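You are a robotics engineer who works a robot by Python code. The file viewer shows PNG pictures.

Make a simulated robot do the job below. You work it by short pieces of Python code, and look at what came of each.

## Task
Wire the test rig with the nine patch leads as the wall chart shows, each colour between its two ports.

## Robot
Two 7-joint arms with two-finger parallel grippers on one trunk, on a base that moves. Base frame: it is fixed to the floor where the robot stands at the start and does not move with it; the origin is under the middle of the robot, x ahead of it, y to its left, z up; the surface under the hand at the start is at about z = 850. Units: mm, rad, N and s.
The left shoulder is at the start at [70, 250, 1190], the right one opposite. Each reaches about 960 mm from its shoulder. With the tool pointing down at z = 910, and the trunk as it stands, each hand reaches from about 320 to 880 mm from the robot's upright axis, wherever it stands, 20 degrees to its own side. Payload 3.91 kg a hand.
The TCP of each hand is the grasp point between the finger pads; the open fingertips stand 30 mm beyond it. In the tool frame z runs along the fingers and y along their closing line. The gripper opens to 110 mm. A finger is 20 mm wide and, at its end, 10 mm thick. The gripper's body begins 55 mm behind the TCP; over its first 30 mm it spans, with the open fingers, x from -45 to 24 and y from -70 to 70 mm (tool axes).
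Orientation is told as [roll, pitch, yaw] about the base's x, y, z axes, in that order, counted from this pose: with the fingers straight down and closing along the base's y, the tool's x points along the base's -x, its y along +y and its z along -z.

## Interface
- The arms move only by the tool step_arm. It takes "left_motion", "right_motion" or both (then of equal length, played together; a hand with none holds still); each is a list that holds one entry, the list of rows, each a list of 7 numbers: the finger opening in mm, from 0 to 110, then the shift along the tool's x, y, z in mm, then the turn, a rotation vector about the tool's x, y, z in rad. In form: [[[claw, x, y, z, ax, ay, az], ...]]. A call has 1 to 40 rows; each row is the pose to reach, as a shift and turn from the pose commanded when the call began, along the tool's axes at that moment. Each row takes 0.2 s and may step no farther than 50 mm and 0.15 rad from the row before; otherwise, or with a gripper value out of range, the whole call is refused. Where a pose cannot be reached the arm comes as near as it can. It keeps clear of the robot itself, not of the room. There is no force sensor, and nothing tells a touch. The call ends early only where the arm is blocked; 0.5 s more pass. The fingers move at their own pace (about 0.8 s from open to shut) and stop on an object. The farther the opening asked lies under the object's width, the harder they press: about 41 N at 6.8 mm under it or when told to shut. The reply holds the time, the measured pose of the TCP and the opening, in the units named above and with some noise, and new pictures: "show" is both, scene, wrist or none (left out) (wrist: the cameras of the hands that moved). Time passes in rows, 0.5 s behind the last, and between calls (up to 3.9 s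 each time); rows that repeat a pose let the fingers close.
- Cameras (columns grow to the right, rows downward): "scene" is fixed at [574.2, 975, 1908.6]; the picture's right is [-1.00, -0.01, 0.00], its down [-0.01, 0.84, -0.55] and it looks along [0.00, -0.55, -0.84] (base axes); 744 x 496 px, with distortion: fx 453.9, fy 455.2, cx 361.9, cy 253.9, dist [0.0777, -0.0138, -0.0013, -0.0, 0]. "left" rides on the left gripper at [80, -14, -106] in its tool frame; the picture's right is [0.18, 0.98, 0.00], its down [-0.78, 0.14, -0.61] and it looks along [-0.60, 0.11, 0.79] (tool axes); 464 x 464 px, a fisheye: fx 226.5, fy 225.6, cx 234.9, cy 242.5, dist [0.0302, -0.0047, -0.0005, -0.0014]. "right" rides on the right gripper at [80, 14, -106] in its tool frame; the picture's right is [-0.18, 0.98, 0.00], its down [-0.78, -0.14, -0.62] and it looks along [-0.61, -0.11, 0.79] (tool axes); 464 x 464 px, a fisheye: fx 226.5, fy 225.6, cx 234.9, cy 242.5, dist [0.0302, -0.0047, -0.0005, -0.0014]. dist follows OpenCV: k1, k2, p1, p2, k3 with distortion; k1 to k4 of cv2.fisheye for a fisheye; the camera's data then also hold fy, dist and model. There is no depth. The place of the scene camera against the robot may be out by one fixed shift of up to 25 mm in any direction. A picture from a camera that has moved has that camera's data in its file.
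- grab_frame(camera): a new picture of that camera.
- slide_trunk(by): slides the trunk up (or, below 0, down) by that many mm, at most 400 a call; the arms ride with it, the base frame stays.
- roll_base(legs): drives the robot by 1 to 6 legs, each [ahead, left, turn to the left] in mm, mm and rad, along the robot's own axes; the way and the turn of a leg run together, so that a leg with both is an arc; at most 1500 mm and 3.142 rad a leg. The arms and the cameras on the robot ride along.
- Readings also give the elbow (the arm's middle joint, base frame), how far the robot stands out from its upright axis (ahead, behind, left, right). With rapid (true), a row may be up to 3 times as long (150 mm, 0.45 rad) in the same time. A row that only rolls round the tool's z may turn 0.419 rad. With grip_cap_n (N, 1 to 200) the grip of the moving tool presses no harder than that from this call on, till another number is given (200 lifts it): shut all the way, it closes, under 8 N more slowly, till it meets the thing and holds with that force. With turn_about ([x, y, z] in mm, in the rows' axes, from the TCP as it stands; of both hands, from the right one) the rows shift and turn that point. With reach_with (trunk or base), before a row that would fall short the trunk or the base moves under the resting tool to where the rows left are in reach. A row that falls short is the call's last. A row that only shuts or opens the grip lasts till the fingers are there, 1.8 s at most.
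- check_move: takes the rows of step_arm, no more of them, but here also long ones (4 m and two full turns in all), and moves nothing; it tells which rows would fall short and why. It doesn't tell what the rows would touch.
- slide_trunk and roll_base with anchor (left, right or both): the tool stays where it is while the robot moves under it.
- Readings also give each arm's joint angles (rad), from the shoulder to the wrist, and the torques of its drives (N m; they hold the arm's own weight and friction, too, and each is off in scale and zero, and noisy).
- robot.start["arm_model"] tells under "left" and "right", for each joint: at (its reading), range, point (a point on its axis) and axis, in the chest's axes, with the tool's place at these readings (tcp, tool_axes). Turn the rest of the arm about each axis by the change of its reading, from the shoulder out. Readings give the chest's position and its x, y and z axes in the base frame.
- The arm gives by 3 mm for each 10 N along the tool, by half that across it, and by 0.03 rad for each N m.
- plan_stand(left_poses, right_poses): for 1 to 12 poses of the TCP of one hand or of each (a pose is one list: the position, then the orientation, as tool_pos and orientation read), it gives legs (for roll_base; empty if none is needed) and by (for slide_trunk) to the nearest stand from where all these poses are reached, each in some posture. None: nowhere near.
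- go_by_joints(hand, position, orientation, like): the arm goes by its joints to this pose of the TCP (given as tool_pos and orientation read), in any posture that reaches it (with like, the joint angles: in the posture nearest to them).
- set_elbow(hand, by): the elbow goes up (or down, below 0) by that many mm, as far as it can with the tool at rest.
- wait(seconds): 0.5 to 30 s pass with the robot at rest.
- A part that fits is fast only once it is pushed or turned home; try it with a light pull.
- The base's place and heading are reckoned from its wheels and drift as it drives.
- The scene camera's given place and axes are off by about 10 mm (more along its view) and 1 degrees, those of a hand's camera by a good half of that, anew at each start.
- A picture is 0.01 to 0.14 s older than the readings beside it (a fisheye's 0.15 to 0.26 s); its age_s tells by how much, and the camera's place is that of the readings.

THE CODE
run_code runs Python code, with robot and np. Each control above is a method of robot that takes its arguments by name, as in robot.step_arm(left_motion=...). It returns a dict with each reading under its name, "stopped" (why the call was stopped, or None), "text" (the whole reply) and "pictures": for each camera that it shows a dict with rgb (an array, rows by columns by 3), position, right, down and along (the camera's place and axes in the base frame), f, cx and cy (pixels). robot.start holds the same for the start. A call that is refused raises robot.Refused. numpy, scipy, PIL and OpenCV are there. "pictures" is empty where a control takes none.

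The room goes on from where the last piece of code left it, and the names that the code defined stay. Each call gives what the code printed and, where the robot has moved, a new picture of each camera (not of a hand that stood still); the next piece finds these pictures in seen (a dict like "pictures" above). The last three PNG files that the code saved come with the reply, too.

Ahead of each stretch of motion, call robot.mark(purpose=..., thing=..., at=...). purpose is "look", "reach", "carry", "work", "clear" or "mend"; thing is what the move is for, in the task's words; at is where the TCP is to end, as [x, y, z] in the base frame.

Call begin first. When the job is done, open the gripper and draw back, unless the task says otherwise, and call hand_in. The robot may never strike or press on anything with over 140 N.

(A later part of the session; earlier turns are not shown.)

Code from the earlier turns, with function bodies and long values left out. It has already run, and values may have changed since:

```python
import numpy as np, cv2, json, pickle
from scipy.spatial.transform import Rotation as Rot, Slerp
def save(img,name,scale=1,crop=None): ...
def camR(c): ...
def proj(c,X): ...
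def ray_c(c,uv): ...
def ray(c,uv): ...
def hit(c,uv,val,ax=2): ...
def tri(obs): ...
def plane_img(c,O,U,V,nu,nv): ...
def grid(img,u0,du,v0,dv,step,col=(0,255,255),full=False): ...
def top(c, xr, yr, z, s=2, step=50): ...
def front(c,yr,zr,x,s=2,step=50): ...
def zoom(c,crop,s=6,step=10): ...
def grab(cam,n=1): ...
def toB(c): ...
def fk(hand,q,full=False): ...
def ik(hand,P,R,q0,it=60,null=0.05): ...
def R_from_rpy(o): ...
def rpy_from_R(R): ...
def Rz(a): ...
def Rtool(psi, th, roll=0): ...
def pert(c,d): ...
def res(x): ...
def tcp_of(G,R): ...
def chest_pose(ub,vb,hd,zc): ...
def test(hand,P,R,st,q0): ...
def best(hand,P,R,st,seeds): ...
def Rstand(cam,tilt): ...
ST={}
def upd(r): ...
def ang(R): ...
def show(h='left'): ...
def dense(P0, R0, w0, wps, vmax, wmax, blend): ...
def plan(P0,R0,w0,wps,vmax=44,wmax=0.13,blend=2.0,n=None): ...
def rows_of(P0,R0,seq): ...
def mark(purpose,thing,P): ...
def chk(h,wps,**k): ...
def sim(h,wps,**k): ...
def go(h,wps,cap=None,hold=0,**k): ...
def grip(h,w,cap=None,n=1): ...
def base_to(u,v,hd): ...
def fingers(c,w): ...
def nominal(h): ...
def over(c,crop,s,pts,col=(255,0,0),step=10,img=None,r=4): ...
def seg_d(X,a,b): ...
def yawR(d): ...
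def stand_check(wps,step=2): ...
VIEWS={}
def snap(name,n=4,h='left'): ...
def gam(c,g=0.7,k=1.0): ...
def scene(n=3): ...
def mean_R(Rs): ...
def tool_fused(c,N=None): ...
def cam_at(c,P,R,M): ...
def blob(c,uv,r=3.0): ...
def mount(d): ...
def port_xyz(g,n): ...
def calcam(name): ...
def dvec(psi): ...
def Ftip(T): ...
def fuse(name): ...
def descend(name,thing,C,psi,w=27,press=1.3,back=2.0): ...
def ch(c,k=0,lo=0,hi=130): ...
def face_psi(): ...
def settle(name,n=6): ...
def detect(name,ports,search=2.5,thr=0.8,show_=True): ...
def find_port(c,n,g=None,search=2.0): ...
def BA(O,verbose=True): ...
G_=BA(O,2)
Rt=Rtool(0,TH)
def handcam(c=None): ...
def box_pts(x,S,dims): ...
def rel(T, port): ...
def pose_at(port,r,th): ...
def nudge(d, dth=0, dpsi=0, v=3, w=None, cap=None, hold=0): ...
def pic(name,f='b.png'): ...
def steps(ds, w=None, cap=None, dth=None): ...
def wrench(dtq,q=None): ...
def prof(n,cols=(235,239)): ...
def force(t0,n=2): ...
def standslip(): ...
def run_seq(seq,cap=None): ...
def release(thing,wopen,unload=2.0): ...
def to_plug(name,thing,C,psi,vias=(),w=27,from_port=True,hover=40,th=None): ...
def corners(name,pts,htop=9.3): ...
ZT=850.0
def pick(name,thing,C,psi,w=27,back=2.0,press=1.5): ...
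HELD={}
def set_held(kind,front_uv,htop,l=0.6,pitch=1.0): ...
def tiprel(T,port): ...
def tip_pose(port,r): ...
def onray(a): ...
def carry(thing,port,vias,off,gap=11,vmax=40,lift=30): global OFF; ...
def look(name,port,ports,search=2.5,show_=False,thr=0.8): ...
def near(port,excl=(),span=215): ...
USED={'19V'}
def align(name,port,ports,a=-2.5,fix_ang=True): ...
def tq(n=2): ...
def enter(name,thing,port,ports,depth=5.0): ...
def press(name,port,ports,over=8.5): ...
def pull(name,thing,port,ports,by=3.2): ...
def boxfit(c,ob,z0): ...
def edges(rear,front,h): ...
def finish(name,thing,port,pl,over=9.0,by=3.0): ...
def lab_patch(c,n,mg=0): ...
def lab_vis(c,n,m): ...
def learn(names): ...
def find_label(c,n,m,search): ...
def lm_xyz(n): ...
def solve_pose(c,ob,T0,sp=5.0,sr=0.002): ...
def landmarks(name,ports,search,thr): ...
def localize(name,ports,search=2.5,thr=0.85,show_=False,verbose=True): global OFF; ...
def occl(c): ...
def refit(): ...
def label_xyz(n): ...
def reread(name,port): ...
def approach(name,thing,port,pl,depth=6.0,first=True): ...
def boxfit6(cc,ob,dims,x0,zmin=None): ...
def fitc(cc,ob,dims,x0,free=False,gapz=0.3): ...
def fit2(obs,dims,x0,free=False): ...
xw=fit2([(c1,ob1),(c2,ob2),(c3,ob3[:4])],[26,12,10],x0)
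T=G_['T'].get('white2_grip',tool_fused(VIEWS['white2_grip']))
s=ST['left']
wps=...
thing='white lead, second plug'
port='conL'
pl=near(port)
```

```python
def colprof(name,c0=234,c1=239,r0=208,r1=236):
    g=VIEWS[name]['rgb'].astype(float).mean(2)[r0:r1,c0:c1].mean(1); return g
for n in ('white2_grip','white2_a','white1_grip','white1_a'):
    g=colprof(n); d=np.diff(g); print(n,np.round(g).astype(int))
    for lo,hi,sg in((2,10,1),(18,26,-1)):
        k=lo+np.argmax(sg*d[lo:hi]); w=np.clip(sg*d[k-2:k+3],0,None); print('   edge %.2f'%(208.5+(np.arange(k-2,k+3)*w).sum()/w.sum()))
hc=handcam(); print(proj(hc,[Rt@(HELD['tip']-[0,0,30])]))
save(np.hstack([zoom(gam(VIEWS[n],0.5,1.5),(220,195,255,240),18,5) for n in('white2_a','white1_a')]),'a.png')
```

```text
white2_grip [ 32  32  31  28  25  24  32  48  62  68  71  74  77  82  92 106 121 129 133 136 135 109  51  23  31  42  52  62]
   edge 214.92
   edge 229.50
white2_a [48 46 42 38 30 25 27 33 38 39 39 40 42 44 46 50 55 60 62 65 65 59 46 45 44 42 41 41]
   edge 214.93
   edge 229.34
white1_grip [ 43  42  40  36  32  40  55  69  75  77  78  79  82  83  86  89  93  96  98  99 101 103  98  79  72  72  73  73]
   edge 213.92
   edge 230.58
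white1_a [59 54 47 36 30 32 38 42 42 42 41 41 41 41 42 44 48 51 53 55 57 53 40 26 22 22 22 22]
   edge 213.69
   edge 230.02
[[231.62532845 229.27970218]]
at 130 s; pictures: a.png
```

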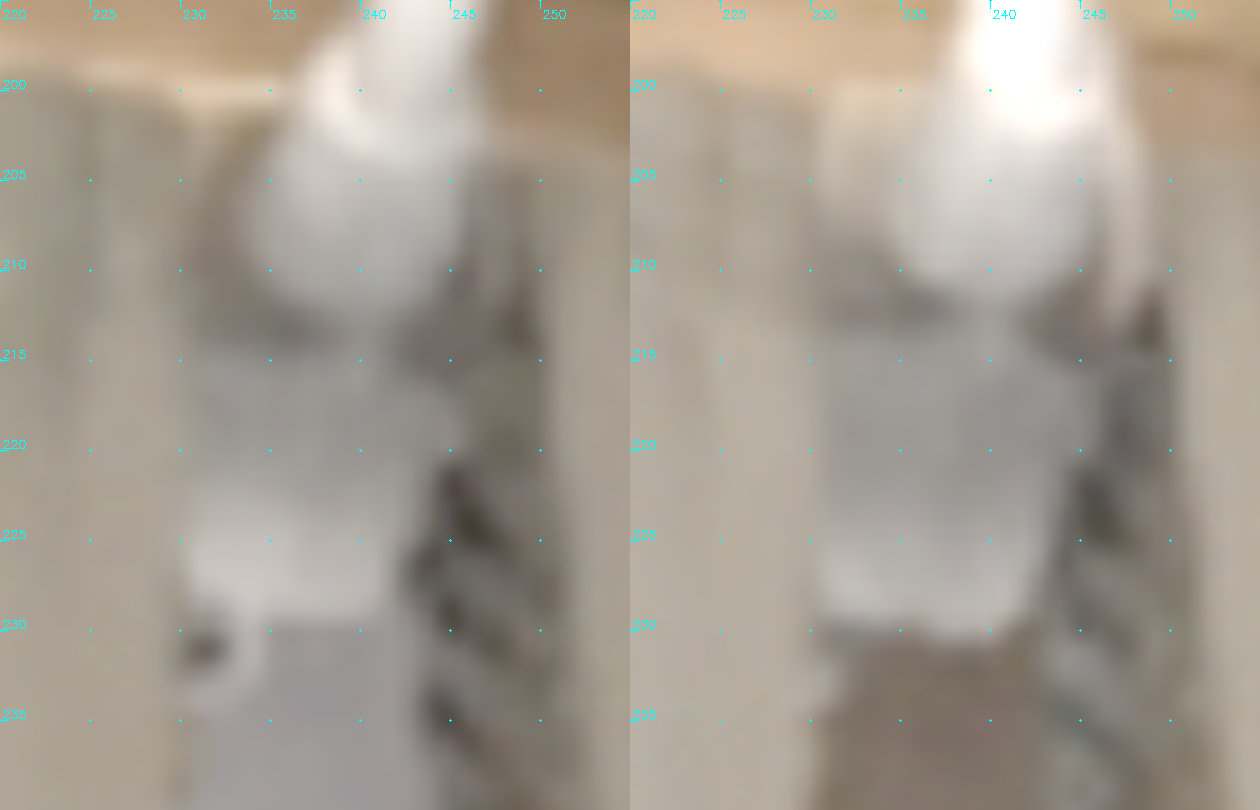

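```python
set_held('RCA',(236,229.85),4.1,pitch=4.3); reread('white2_a',port)
approach('white2',thing,port,pl,6.0)
```

```text
shoulder a 15.8 tip [28.34  0.6  -2.24] slope 0.40
[-13.28  -0.71   3.77] [ 0.25 34.26  0.24]
white2_b n 15 median 0.05 max 0.19 [] OFF [ 3.5 -2.7 -0.3] drot [-0.0001 -0.0001  0.0012]
  tip [-2.69 -0.34  1.55] off ray [-0.34  0.48] ang [ 0.19 34.32  0.21] w 10.9
white2_c n 16 median 0.06 max 0.14 [] OFF [ 3.2 -2.1 -0.3] drot [0.0008 0.     0.0009]
  tip [ 3.9  -0.28  1.54] off ray [-0.28  3.09] ang [ 0.23 34.47  0.22] w 10.6
  force [ 5.9 -0.8 -3.8]
at 133 s; pictures: scene, left, b.png
```

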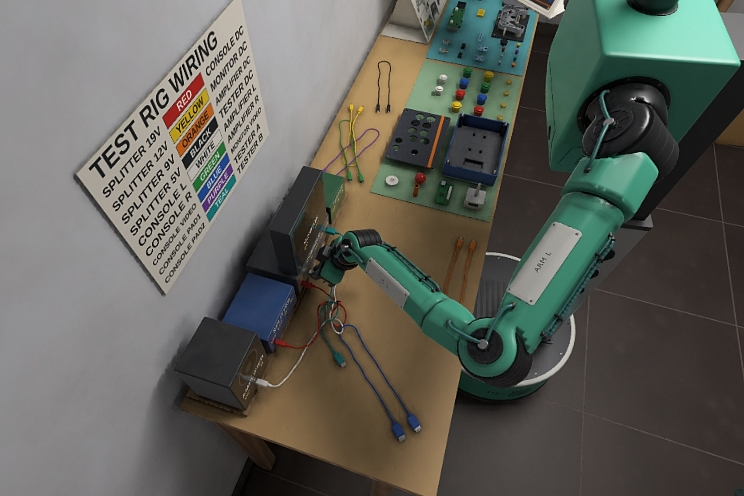

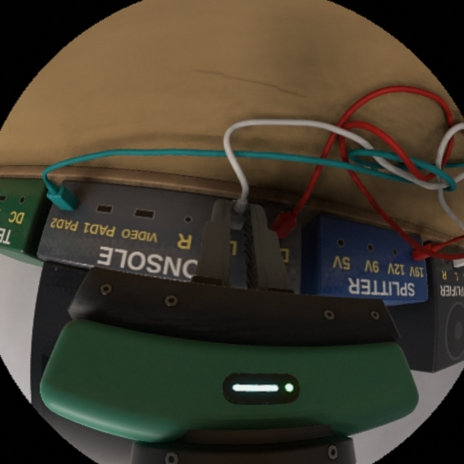

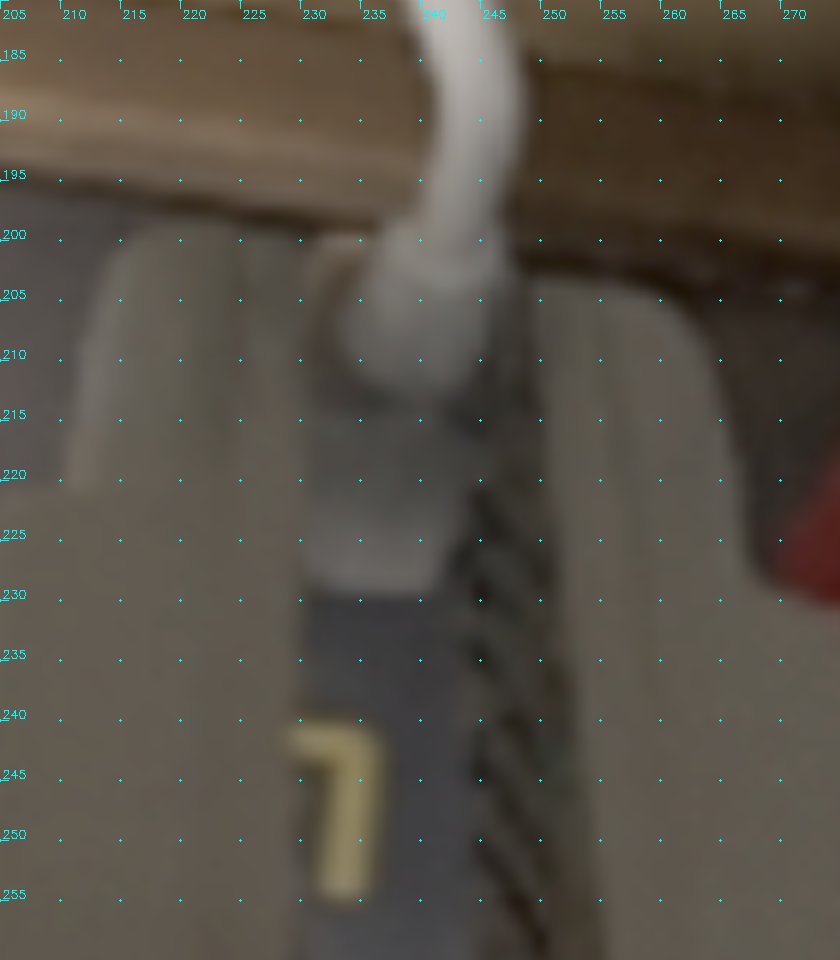

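```python
finish('white2',thing,port,pl)
```

```text
white2_d n 16 median 0.07 max 0.12 [] OFF [ 3.4 -2.4 -0.3] drot [ 0.0003 -0.0001  0.0005]
  tip [ 9.37 -0.15  1.59] off ray [-0.15  5.3 ] ang [ 0.17 33.41  0.28] w 10.6
  expected home 8.6 force [18.5 -0.6 -2.5]
white2_e n 16 median 0.07 max 0.13 [] OFF [ 3.6 -1.8  0.1] drot [ 0.0023 -0.0002  0.002 ]
  tip [ 9.31 -0.14  1.63] off ray [-0.14  5.31] ang [ 0.23 34.55  0.25] w 10.6
  moved by -0.06 force [-3.  -1.1 -0.2]
HOLDS
at 137 s; pictures: scene, left, b.png
```

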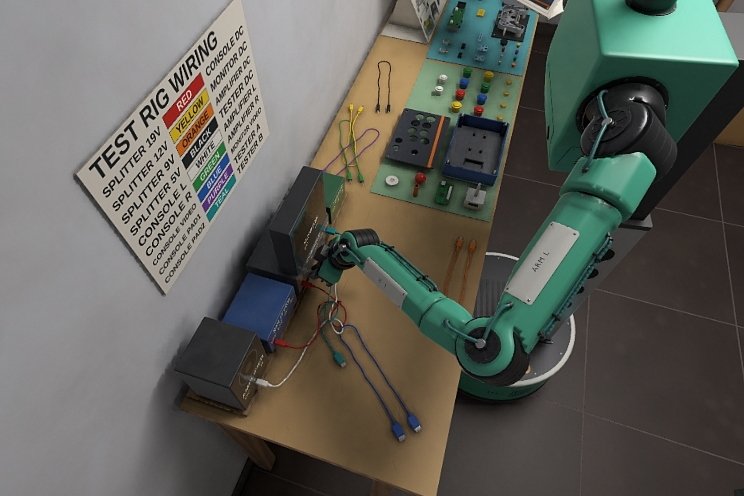

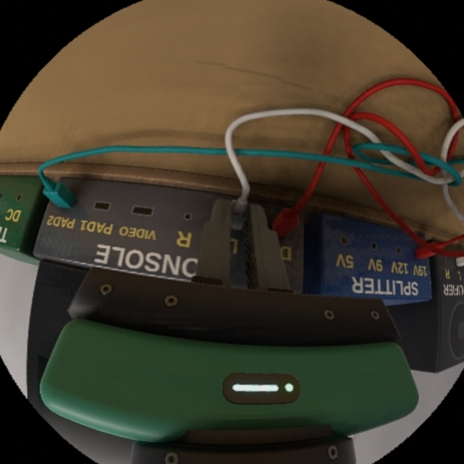

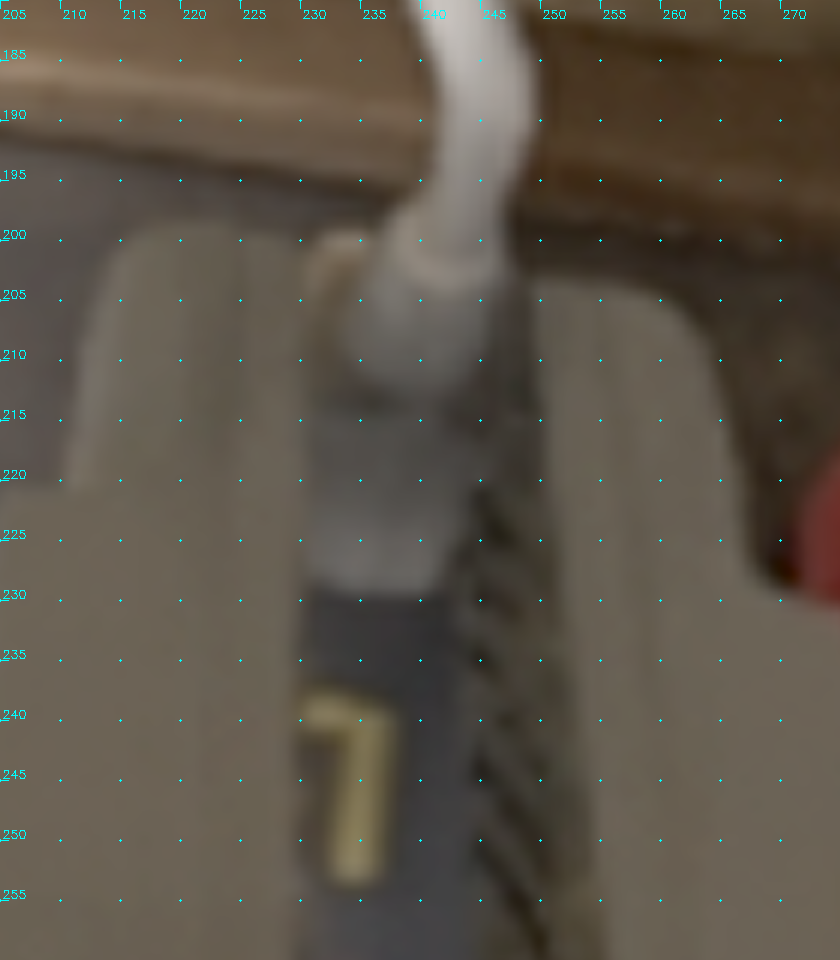

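```python
S=scene(4)
save(top(gam(S),(330,600),(540,900),ZT+6,3.2,20),'a.png')
save(zoom(gam(VIEWS['white2_e'],0.6),(290,50,464,270),6,0),'b.png')
```

```text
at 137 s; pictures: a.png, b.png
```

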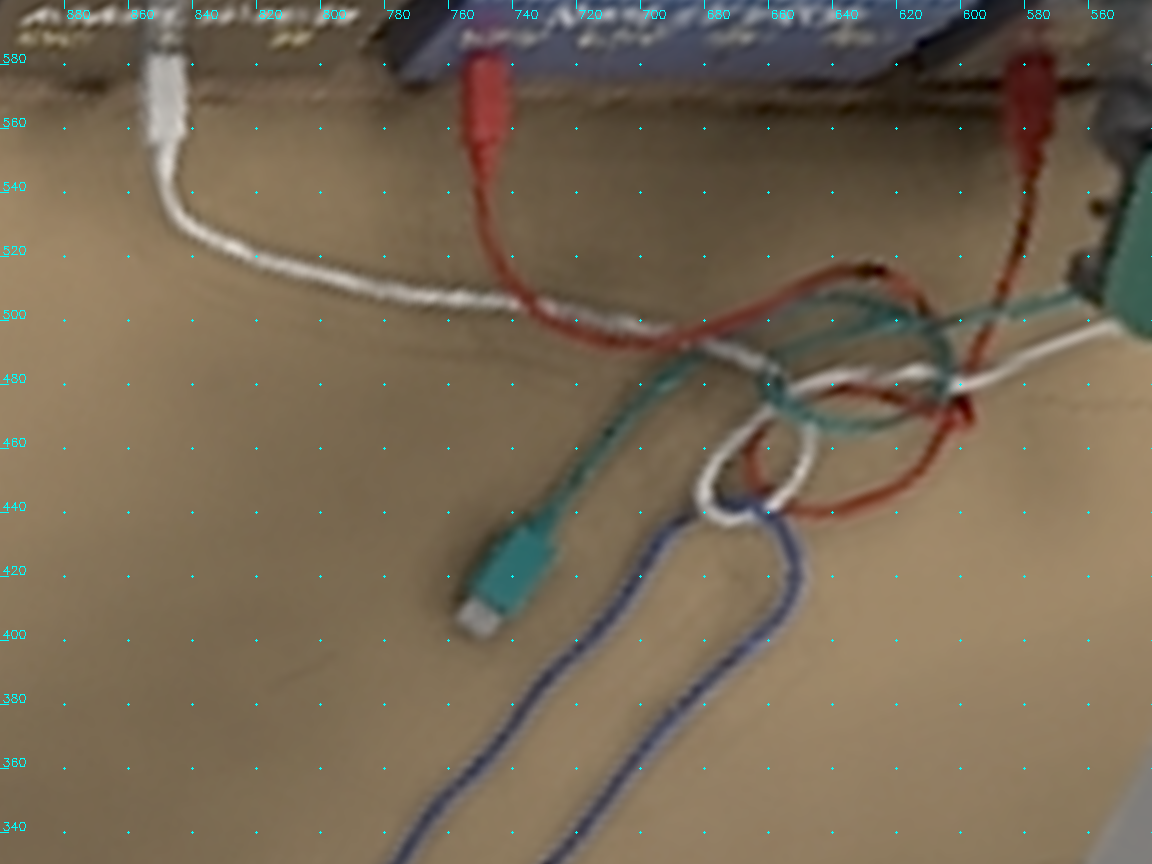

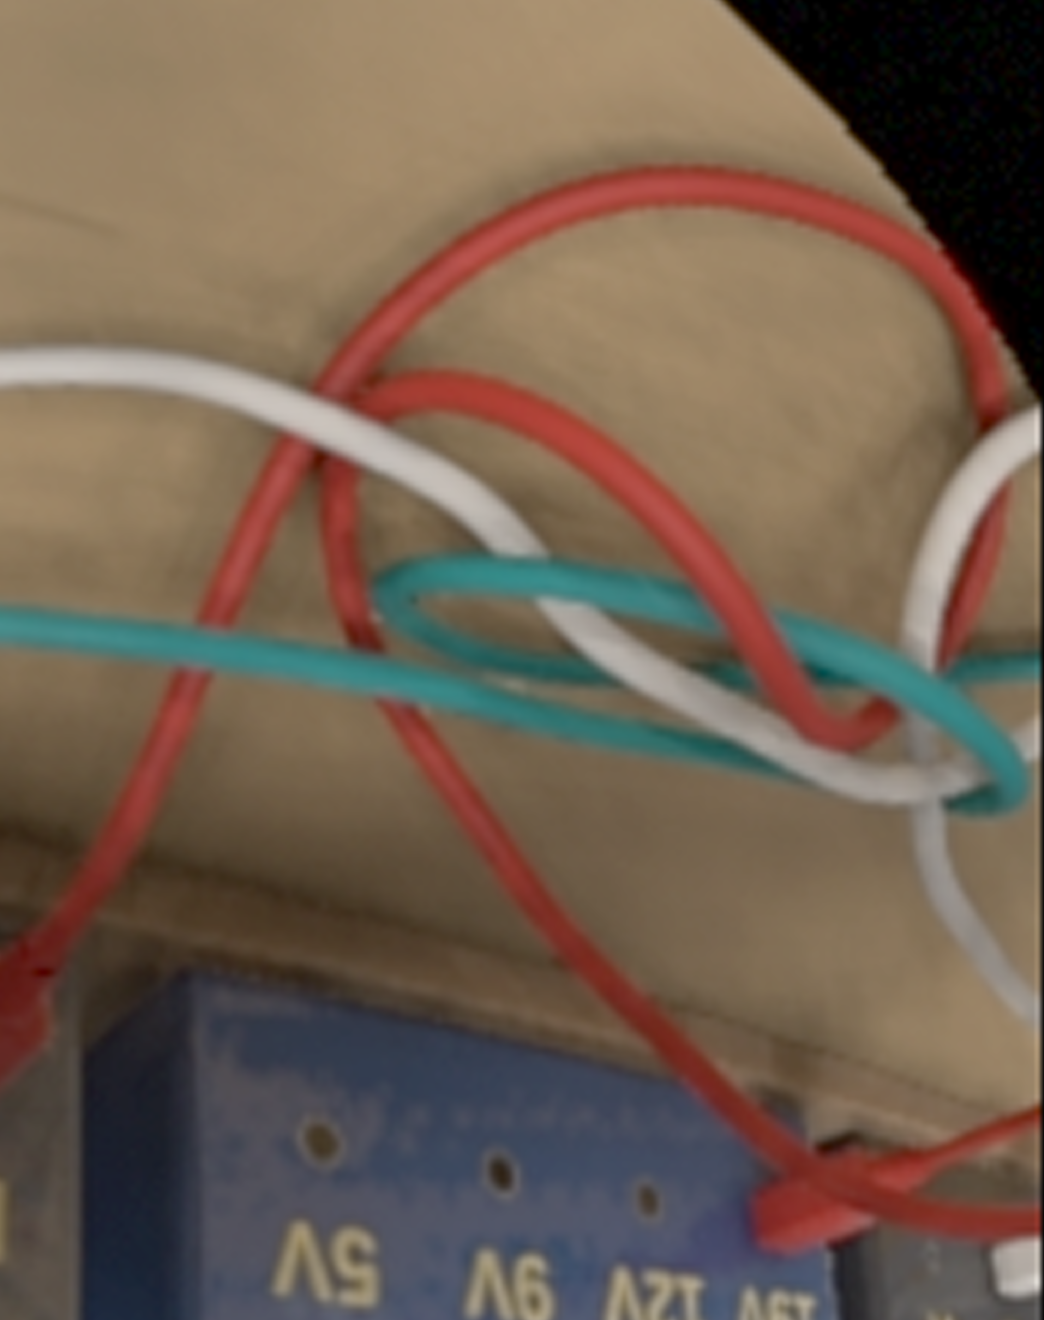

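```python
release('white lead, second plug',21)
s=ST['left']; R1=Rtool(35,28); F1=np.array([495,665,935.])
wps=[(s['P']-8*dvec(face_psi())+[0,0,32],s['R'],None,18),(tcp_of([520,590,938],Rtool(10,31)),Rtool(10,31),22),(tcp_of(F1,R1),R1,26)]
sim('left',wps); mark('reach','teal lead',tcp_of(F1,R1)); go('left',wps); show()
c=settle('tg1',6); fuse('tg1')
save(gam(c,0.6)['rgb'],'a.png',2)
save(top(gam(calcam('tg1'),0.6),(400,560),(540,780),ZT+12,5.5,10),'b.png')
```

```text
sim rows 9 q end [ 0.69  1.11 -1.08  1.86  0.66 -1.21  1.29] min margin 0.61 err 0.0
left t 139.8 P [484.6 656.9 963.2] G [496.2 665.1 936.8] psi,th,roll [35.06 28.3   0.1 ] w 25.6 q [ 0.71  1.11 -1.1   1.88  0.65 -1.22  1.31] el [  95.  781. 1209.] chest z 1349.0
at 140 s; pictures: scene, left, a.png, b.png
```

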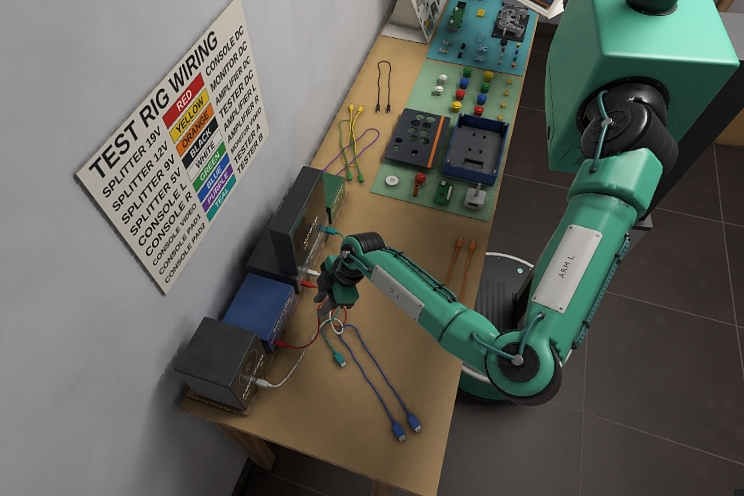

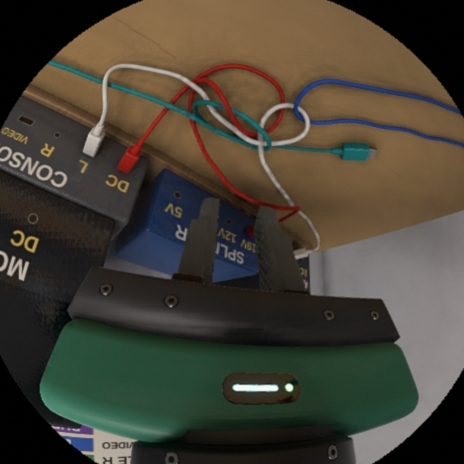

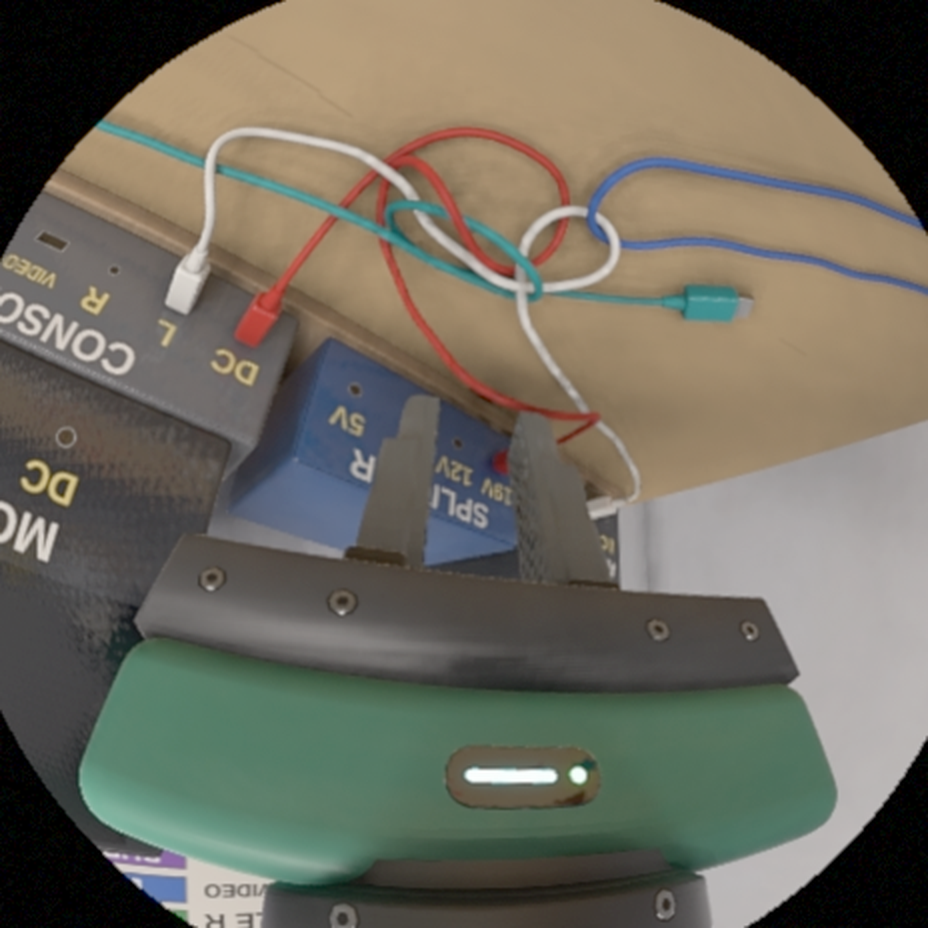

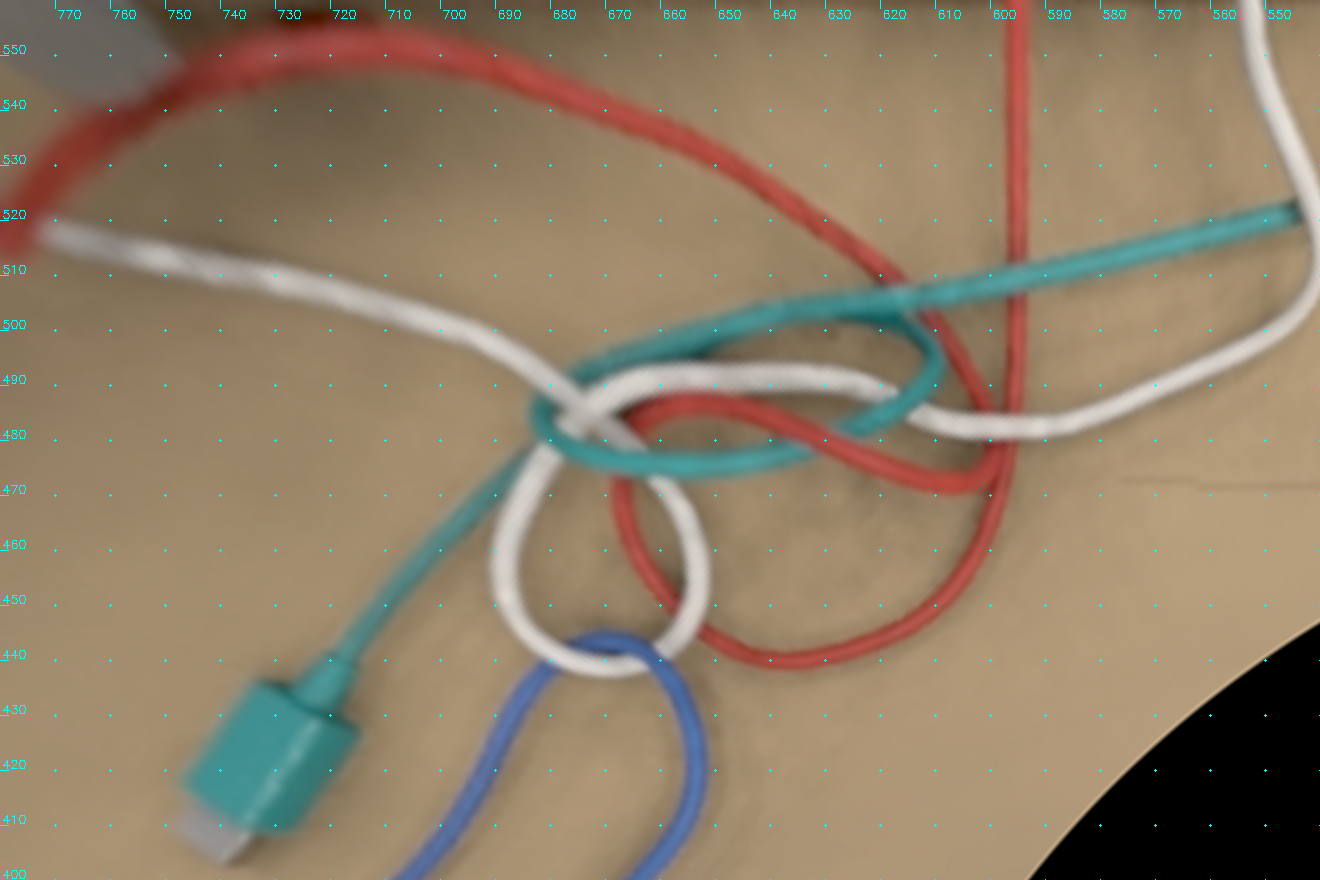

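```python
localize('tg1',[n for n in near('5V',span=260)]+['5V'],4,0.8,True); localize('white2_a',near('conL'),2.5,0.8)
save(zoom(gam(VIEWS['tg1'],0.6),(170,55,330,215),7.5,10),'a.png')
save(zoom(gam(VIEWS['white2_a'],0.6),(310,95,464,270),7,10),'b.png')
```

```text
tg1 n 7 median 0.07 max 0.19 [] OFF [ 1.3 -0.   1.8] drot [ 0.0002 -0.0002  0.0006]
white2_a n 15 median 0.05 max 0.08 [] OFF [ 3.2 -2.2 -0.6] drot [ 0.0011 -0.      0.0009]
at 140 s; pictures: ports.png, a.png, b.png
```

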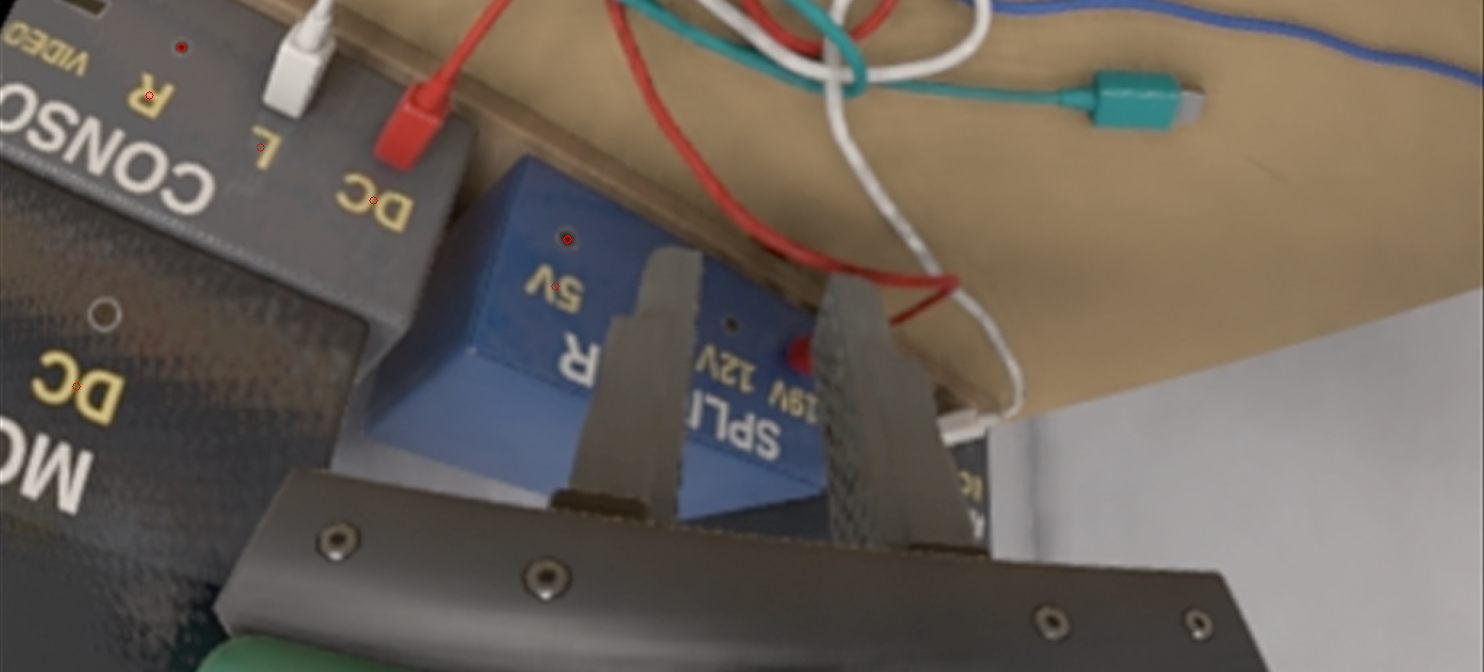

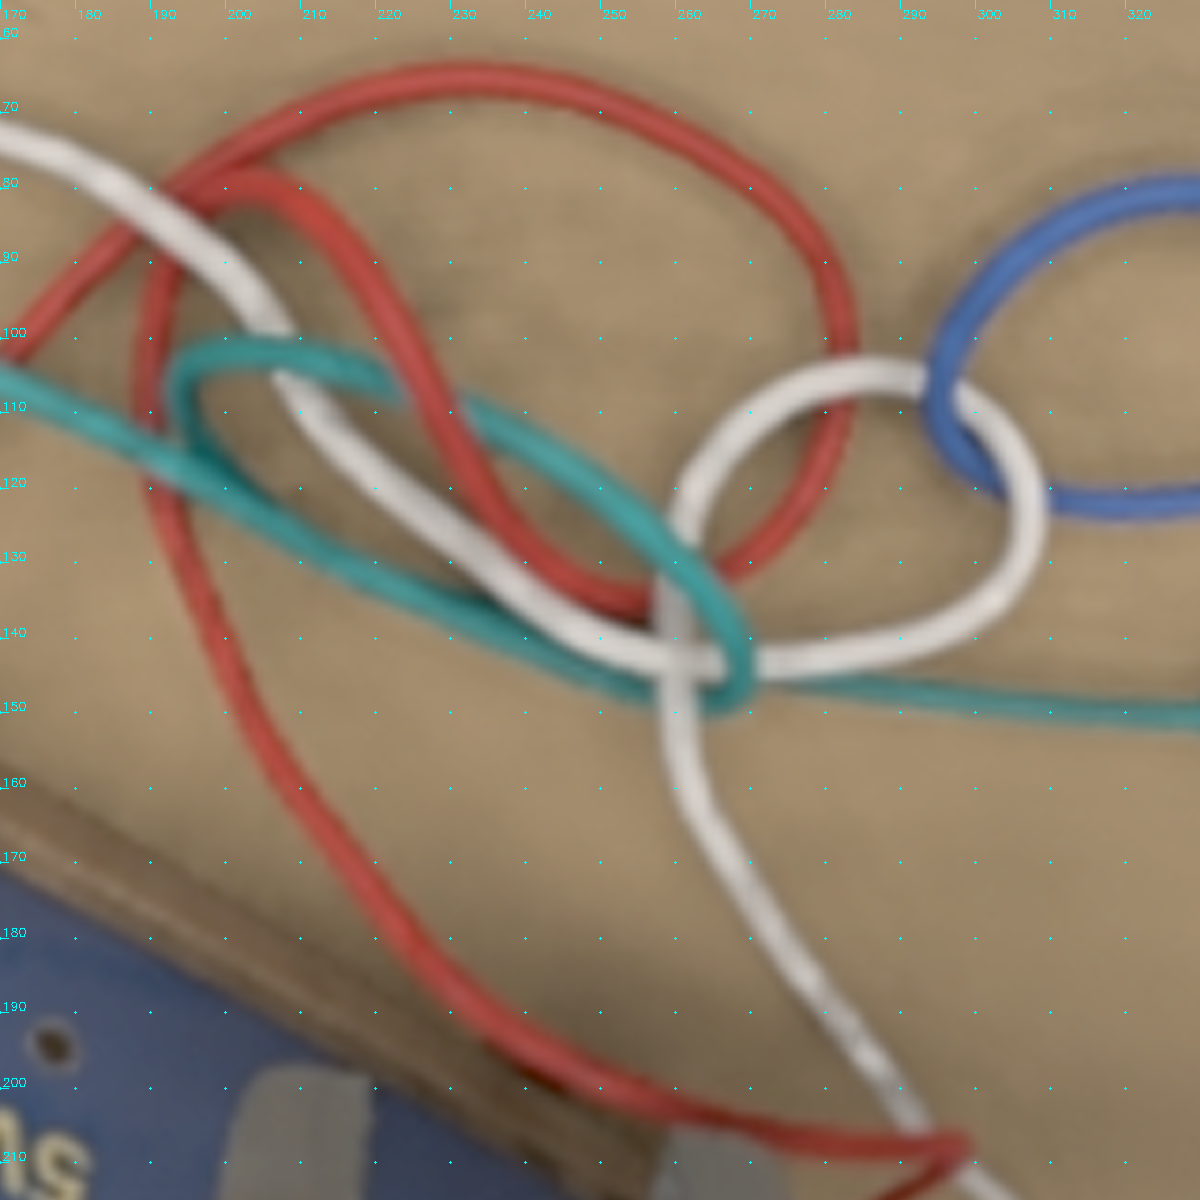

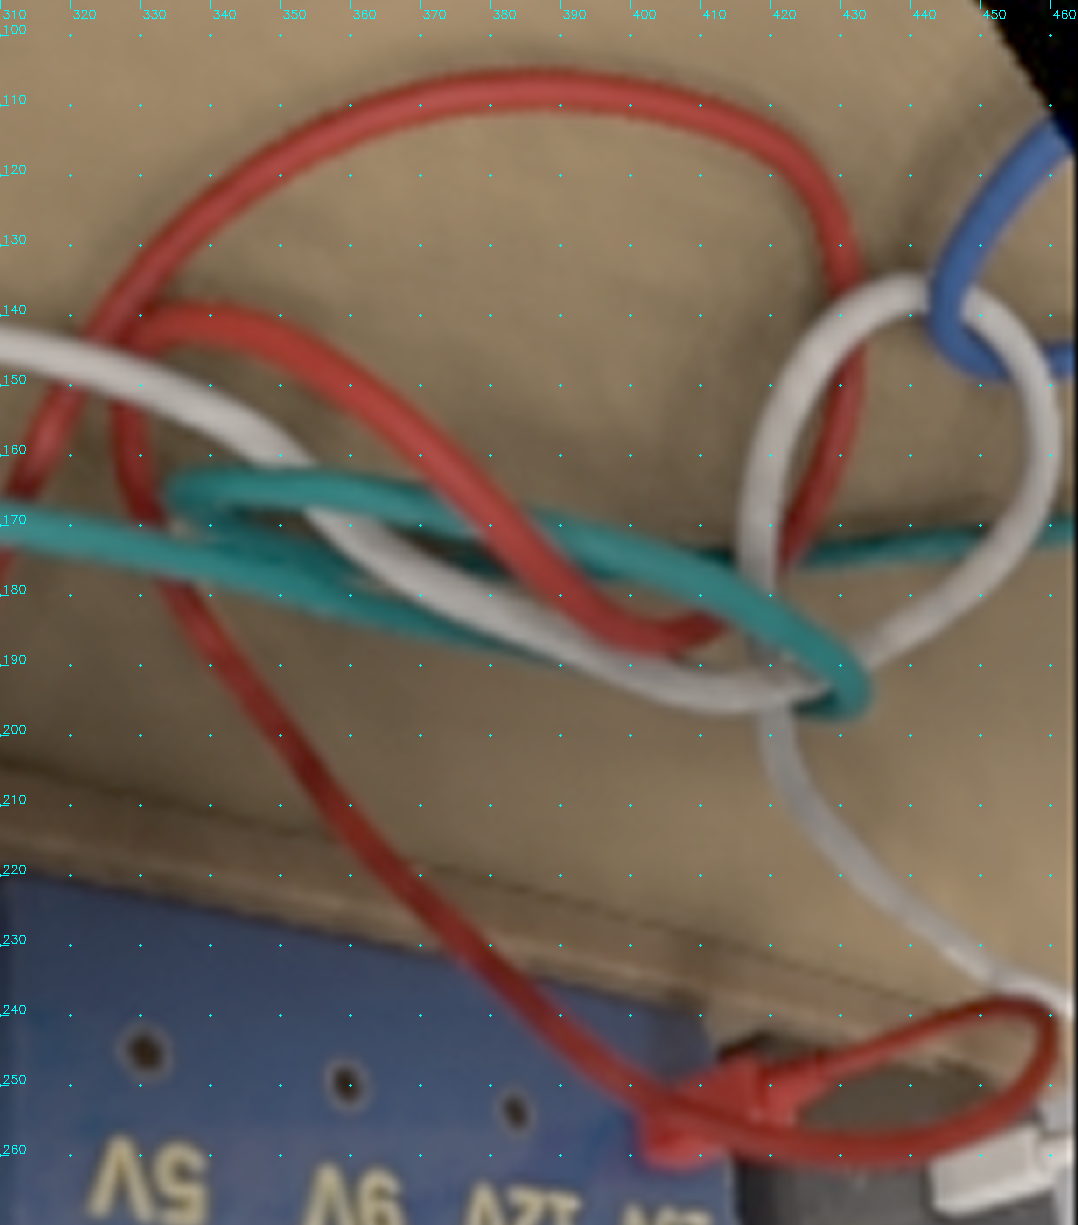

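```python
from scipy.spatial import cKDTree
cA=calcam('tg1'); cB=calcam('white2_a')
TR={'teal':([(170,105),(180,110.5),(192,117),(203,123.5),(215,130.5),(230,137),(244,143),(255,147.5),(265,148.5),(268.5,144),(267,138),(261,129),(250,120),(240,114),(230,109.5),(220,105.5),(207,102),(198,102),(194,106),(195,113),(200,119),(215,129),(238,137),(278,146),(300,149.5),(329,151)],
            [(310,169.5),(320,172),(335,176),(350,179.5),(365,183),(380,186.5),(423,195.5),(430,196),(432,193),(428,188),(420,182),(410,178),(398,173.5),(385,170),(370,166.5),(355,164.5),(342,164),(336,165.5),(340,170),(350,174),(372,175.5),(390,176),(412,175.5),(430,174),(445,172.5),(462,170.5)]),
    'white':([(302,213),(292,204),(280,190),(270,177),(262.5,163),(260.5,152),(260,136),(261,124),(266,114),(275,107),(286,104.5),(298,107.5),(305,115),(307,124),(304,134),(296,139.5),(283,142.5),(270,143.5),(258,143),(247,140),(236,132),(224,122.5),(213,112),(206,99),(199,90),(186,81),(171,73)],
            [(462,240),(450,234),(438,224),(428,215),(422,205),(420.5,198),(419,186),(418.5,170),(420,157),(425,146),(433,139),(441,136.5),(450,140),(457,149),(459,160),(456,171),(448,180),(437,187.5),(425,192.5),(413,194),(400,191),(385,184.5),(370,178),(359,170),(349,160),(340,154),(325,148),(311,144.5)]),
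    'red':([(297,207.5),(280,207),(262,203),(245,197),(230,186),(217,171),(206,154),(197,135),(191,117),(189.5,104),(191,92),(195,83),(203,79.5),(211,82),(218,90),(225,103),(231,115),(238,126),(247,133),(255,135),(267,131),(276,123),(281,112),(282,99),(278,87),(268,78),(252,69.5),(233,65.5),(215,69),(200,76),(186,88),(172,101)],
            [(458,248),(450,256),(435,259.5),(420,258),(402,252),(390,242),(375,226),(360,210),(345,194),(335,180),(329,167),(328,154),(331,143.5),(341,141),(352,144.5),(364,151),(375,161),(385,172),(394,182),(403,186),(412,184),(422,174),(428,163),(431,149),(431,135),(427,122),(418,115),(402,109.5),(386,107.5),(368,110.5),(350,118),(336,129),(324,142),(316,157),(311,168)])}
from scipy.interpolate import splprep,splev,BSpline
def curve3(a,b,z0=865,n=14):
    a=np.array(a,float); b=np.array(b,float)
    def rs(p,m=160):
        s=np.r_[0,np.cumsum(np.linalg.norm(np.diff(p,axis=0),axis=1))]; tck,_=splprep(p.T,u=s/s[-1],s=0.05*len(p)); return np.array(splev(np.linspace(0,1,m),tck)).T
    A,Bq=rs(a),rs(b); zs=np.arange(848,905,0.5)
    X=np.array([hit(cA,A,z) for z in zs]); p=proj(cB,X.reshape(-1,3)).reshape(len(zs),len(A),2)
    D=np.linalg.norm(p[:,:,None]-Bq[None,None],axis=3)   # z,i,j
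    cost=np.minimum(D.min(0),6); zi=D.argmin(0)
    # monotone matching with smooth height
    Cn=np.full(cost.shape,1e9); bp=np.zeros(cost.shape,int); Cn[0]=cost[0]+0.02*np.arange(len(Bq))
    for i in range(1,len(A)):
        for j in range(len(Bq)):
            js=np.arange(max(0,j-4),j+1); v=Cn[i-1,js]+0.08*(zs[zi[i-1,js]]-zs[zi[i,j]])**2; k=v.argmin(); Cn[i,j]=v[k]+cost[i,j]; bp[i,j]=js[k]
    j=Cn[-1].argmin(); out=[]
    for i in range(len(A)-1,-1,-1): out.append(np.r_[X[zi[i,j],i],cost[i,j]]); j=bp[i,j]
    return np.array(out[::-1])
C3={k:curve3(*v) for k,v in TR.items()}
for k,v in C3.items(): print(k); print(v[::7].round(1))
```

```text
teal
[[511.1 596.  862.    2.2]
 [510.1 608.6 861.5   0.1]
 [507.4 621.  863.5   0.4]
 [506.1 634.2 863.    0.4]
 [501.5 645.8 866.    0.1]
 [495.4 656.5 869.5   0.3]
 [487.9 666.8 873.5   0.3]
 [473.5 666.9 883.    0.5]
 [467.4 655.1 881.5   0.2]
 [467.4 642.8 881.5   0.2]
 [471.5 633.2 878.    0.1]
 [476.3 624.  875.    0.1]
 [483.1 615.1 871.    0.1]
 [497.6 610.7 862.    0.2]
 [512.2 624.2 853.    0.1]
 [513.4 639.3 851.    0.2]
 [509.9 653.6 849.5   0.3]
 [504.3 667.  848.5   0.7]
 [496.1 678.7 850.    0.7]
 [488.  691.2 849.5   0.3]
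 [479.  703.7 848.5   0.1]
 [468.2 714.3 849.    0.2]
 [456.8 725.3 848.    6. ]]
white
[[498.3 755.9 890.    0.2]
 [497.7 733.7 889.5   0.6]
 [498.  717.9 885.    0.2]
 [499.7 705.5 877.5   0.1]
 [492.3 685.5 880.    1.5]
 [480.9 667.5 884.5   0.1]
 [474.1 658.8 879.    0.3]
 [466.9 652.5 872.5   0.3]
 [459.8 654.5 860.    0.1]
 [449.9 659.5 855.    0.2]
 [441.3 665.9 861.    0.7]
 [445.1 685.2 852.5   2.3]
 [453.3 689.6 861.5   0.8]
 [462.1 681.8 872.    0.4]
 [470.  671.7 878.    0.5]
 [478.2 663.1 879.5   0.6]
 [484.1 653.7 878.5   0. ]
 [485.7 641.9 877.    0.1]
 [486.5 630.4 875.5   0.5]
 [482.9 618.3 877.    0.1]
 [477.4 607.3 878.5   0.2]
 [481.  598.5 869.    0.2]
 [483.  588.1 866.5   0.2]]
red
[[485.9 724.6 904.5   2.7]
 [499.5 712.4 904.5   6. ]
 [508.6 695.9 904.5   6. ]
 [512.3 677.1 904.5   4.1]
 [512.2 659.8 900.5   0.4]
 [522.4 651.9 881.5   0.4]
 [520.6 637.4 871.5   0.3]
 [515.3 623.3 862.5   2. ]
 [506.2 610.2 855.5   0.6]
 [488.7 600.5 856.5   1.1]
 [468.8 603.7 873.    0.3]
 [469.7 616.9 878.    0.2]
 [479.5 633.3 873.    0.4]
 [479.9 647.8 878.    0.6]
 [474.  663.  870.    0.1]
 [462.  667.4 856.5   0.4]
 [449.1 656.3 852.    0.3]
 [445.7 641.2 848.5   0.2]
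 [449.2 625.9 848.5   0.6]
 [456.1 612.9 850.5   0.3]
 [467.6 604.  851.    0.6]
 [482.3 599.3 852.    0.8]
 [496.7 596.8 857.5   0.9]]
at 140 s; pictures: none, as the robot has not moved
```

```python
fuse('tg1'); OFF=np.array([2.0,0.,0.5])
Rg=Rtool(0,2); F=np.array([494,612,903.])
ST['left']['P']=ST['left']['P'].copy()
wps=[(tcp_of([496,625,930],Rtool(10,9)),Rtool(10,9),18),(tcp_of(F,Rg),Rg,17,16)]
sim('left',wps); mark('mend','teal lead, caught under the white lead',tcp_of([494,612,861],Rg)); go('left',wps); show()
c=settle('tg2',6)
try: localize('tg2',near('5V',span=260)+['5V'],4,0.8,False)
except Exception as e: print(e); G_['T'].pop('tg2',None)
T=fuse('tg2'); print(Ftip(T).round(1),ang(T[1]))
save(zoom(gam(c,0.6),(170,100,330,240),7.5,10),'a.png')
```

```text
sim rows 9 q end [ 0.89  0.97 -1.22  1.62  1.18 -1.33  0.47] min margin 0.66 err 0.0
left t 142.5 P [489.5 613.3 931.2] G [490.4 613.4 901.2] psi,th,roll [-0.28  1.78  0.06] w 17.9 q [ 0.87  0.98 -1.19  1.65  1.16 -1.35  0.47] el [ 150.  763. 1198.] chest z 1349.0
tg2 n 4 median 0.05 max 0.10 [] OFF [ 3.7 -0.2  2.3] drot [ 0.0004 -0.0001  0.0001]
[494.3 612.  902.6] [-0.29  1.88  0.04]
at 143 s; pictures: scene, left, a.png
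```

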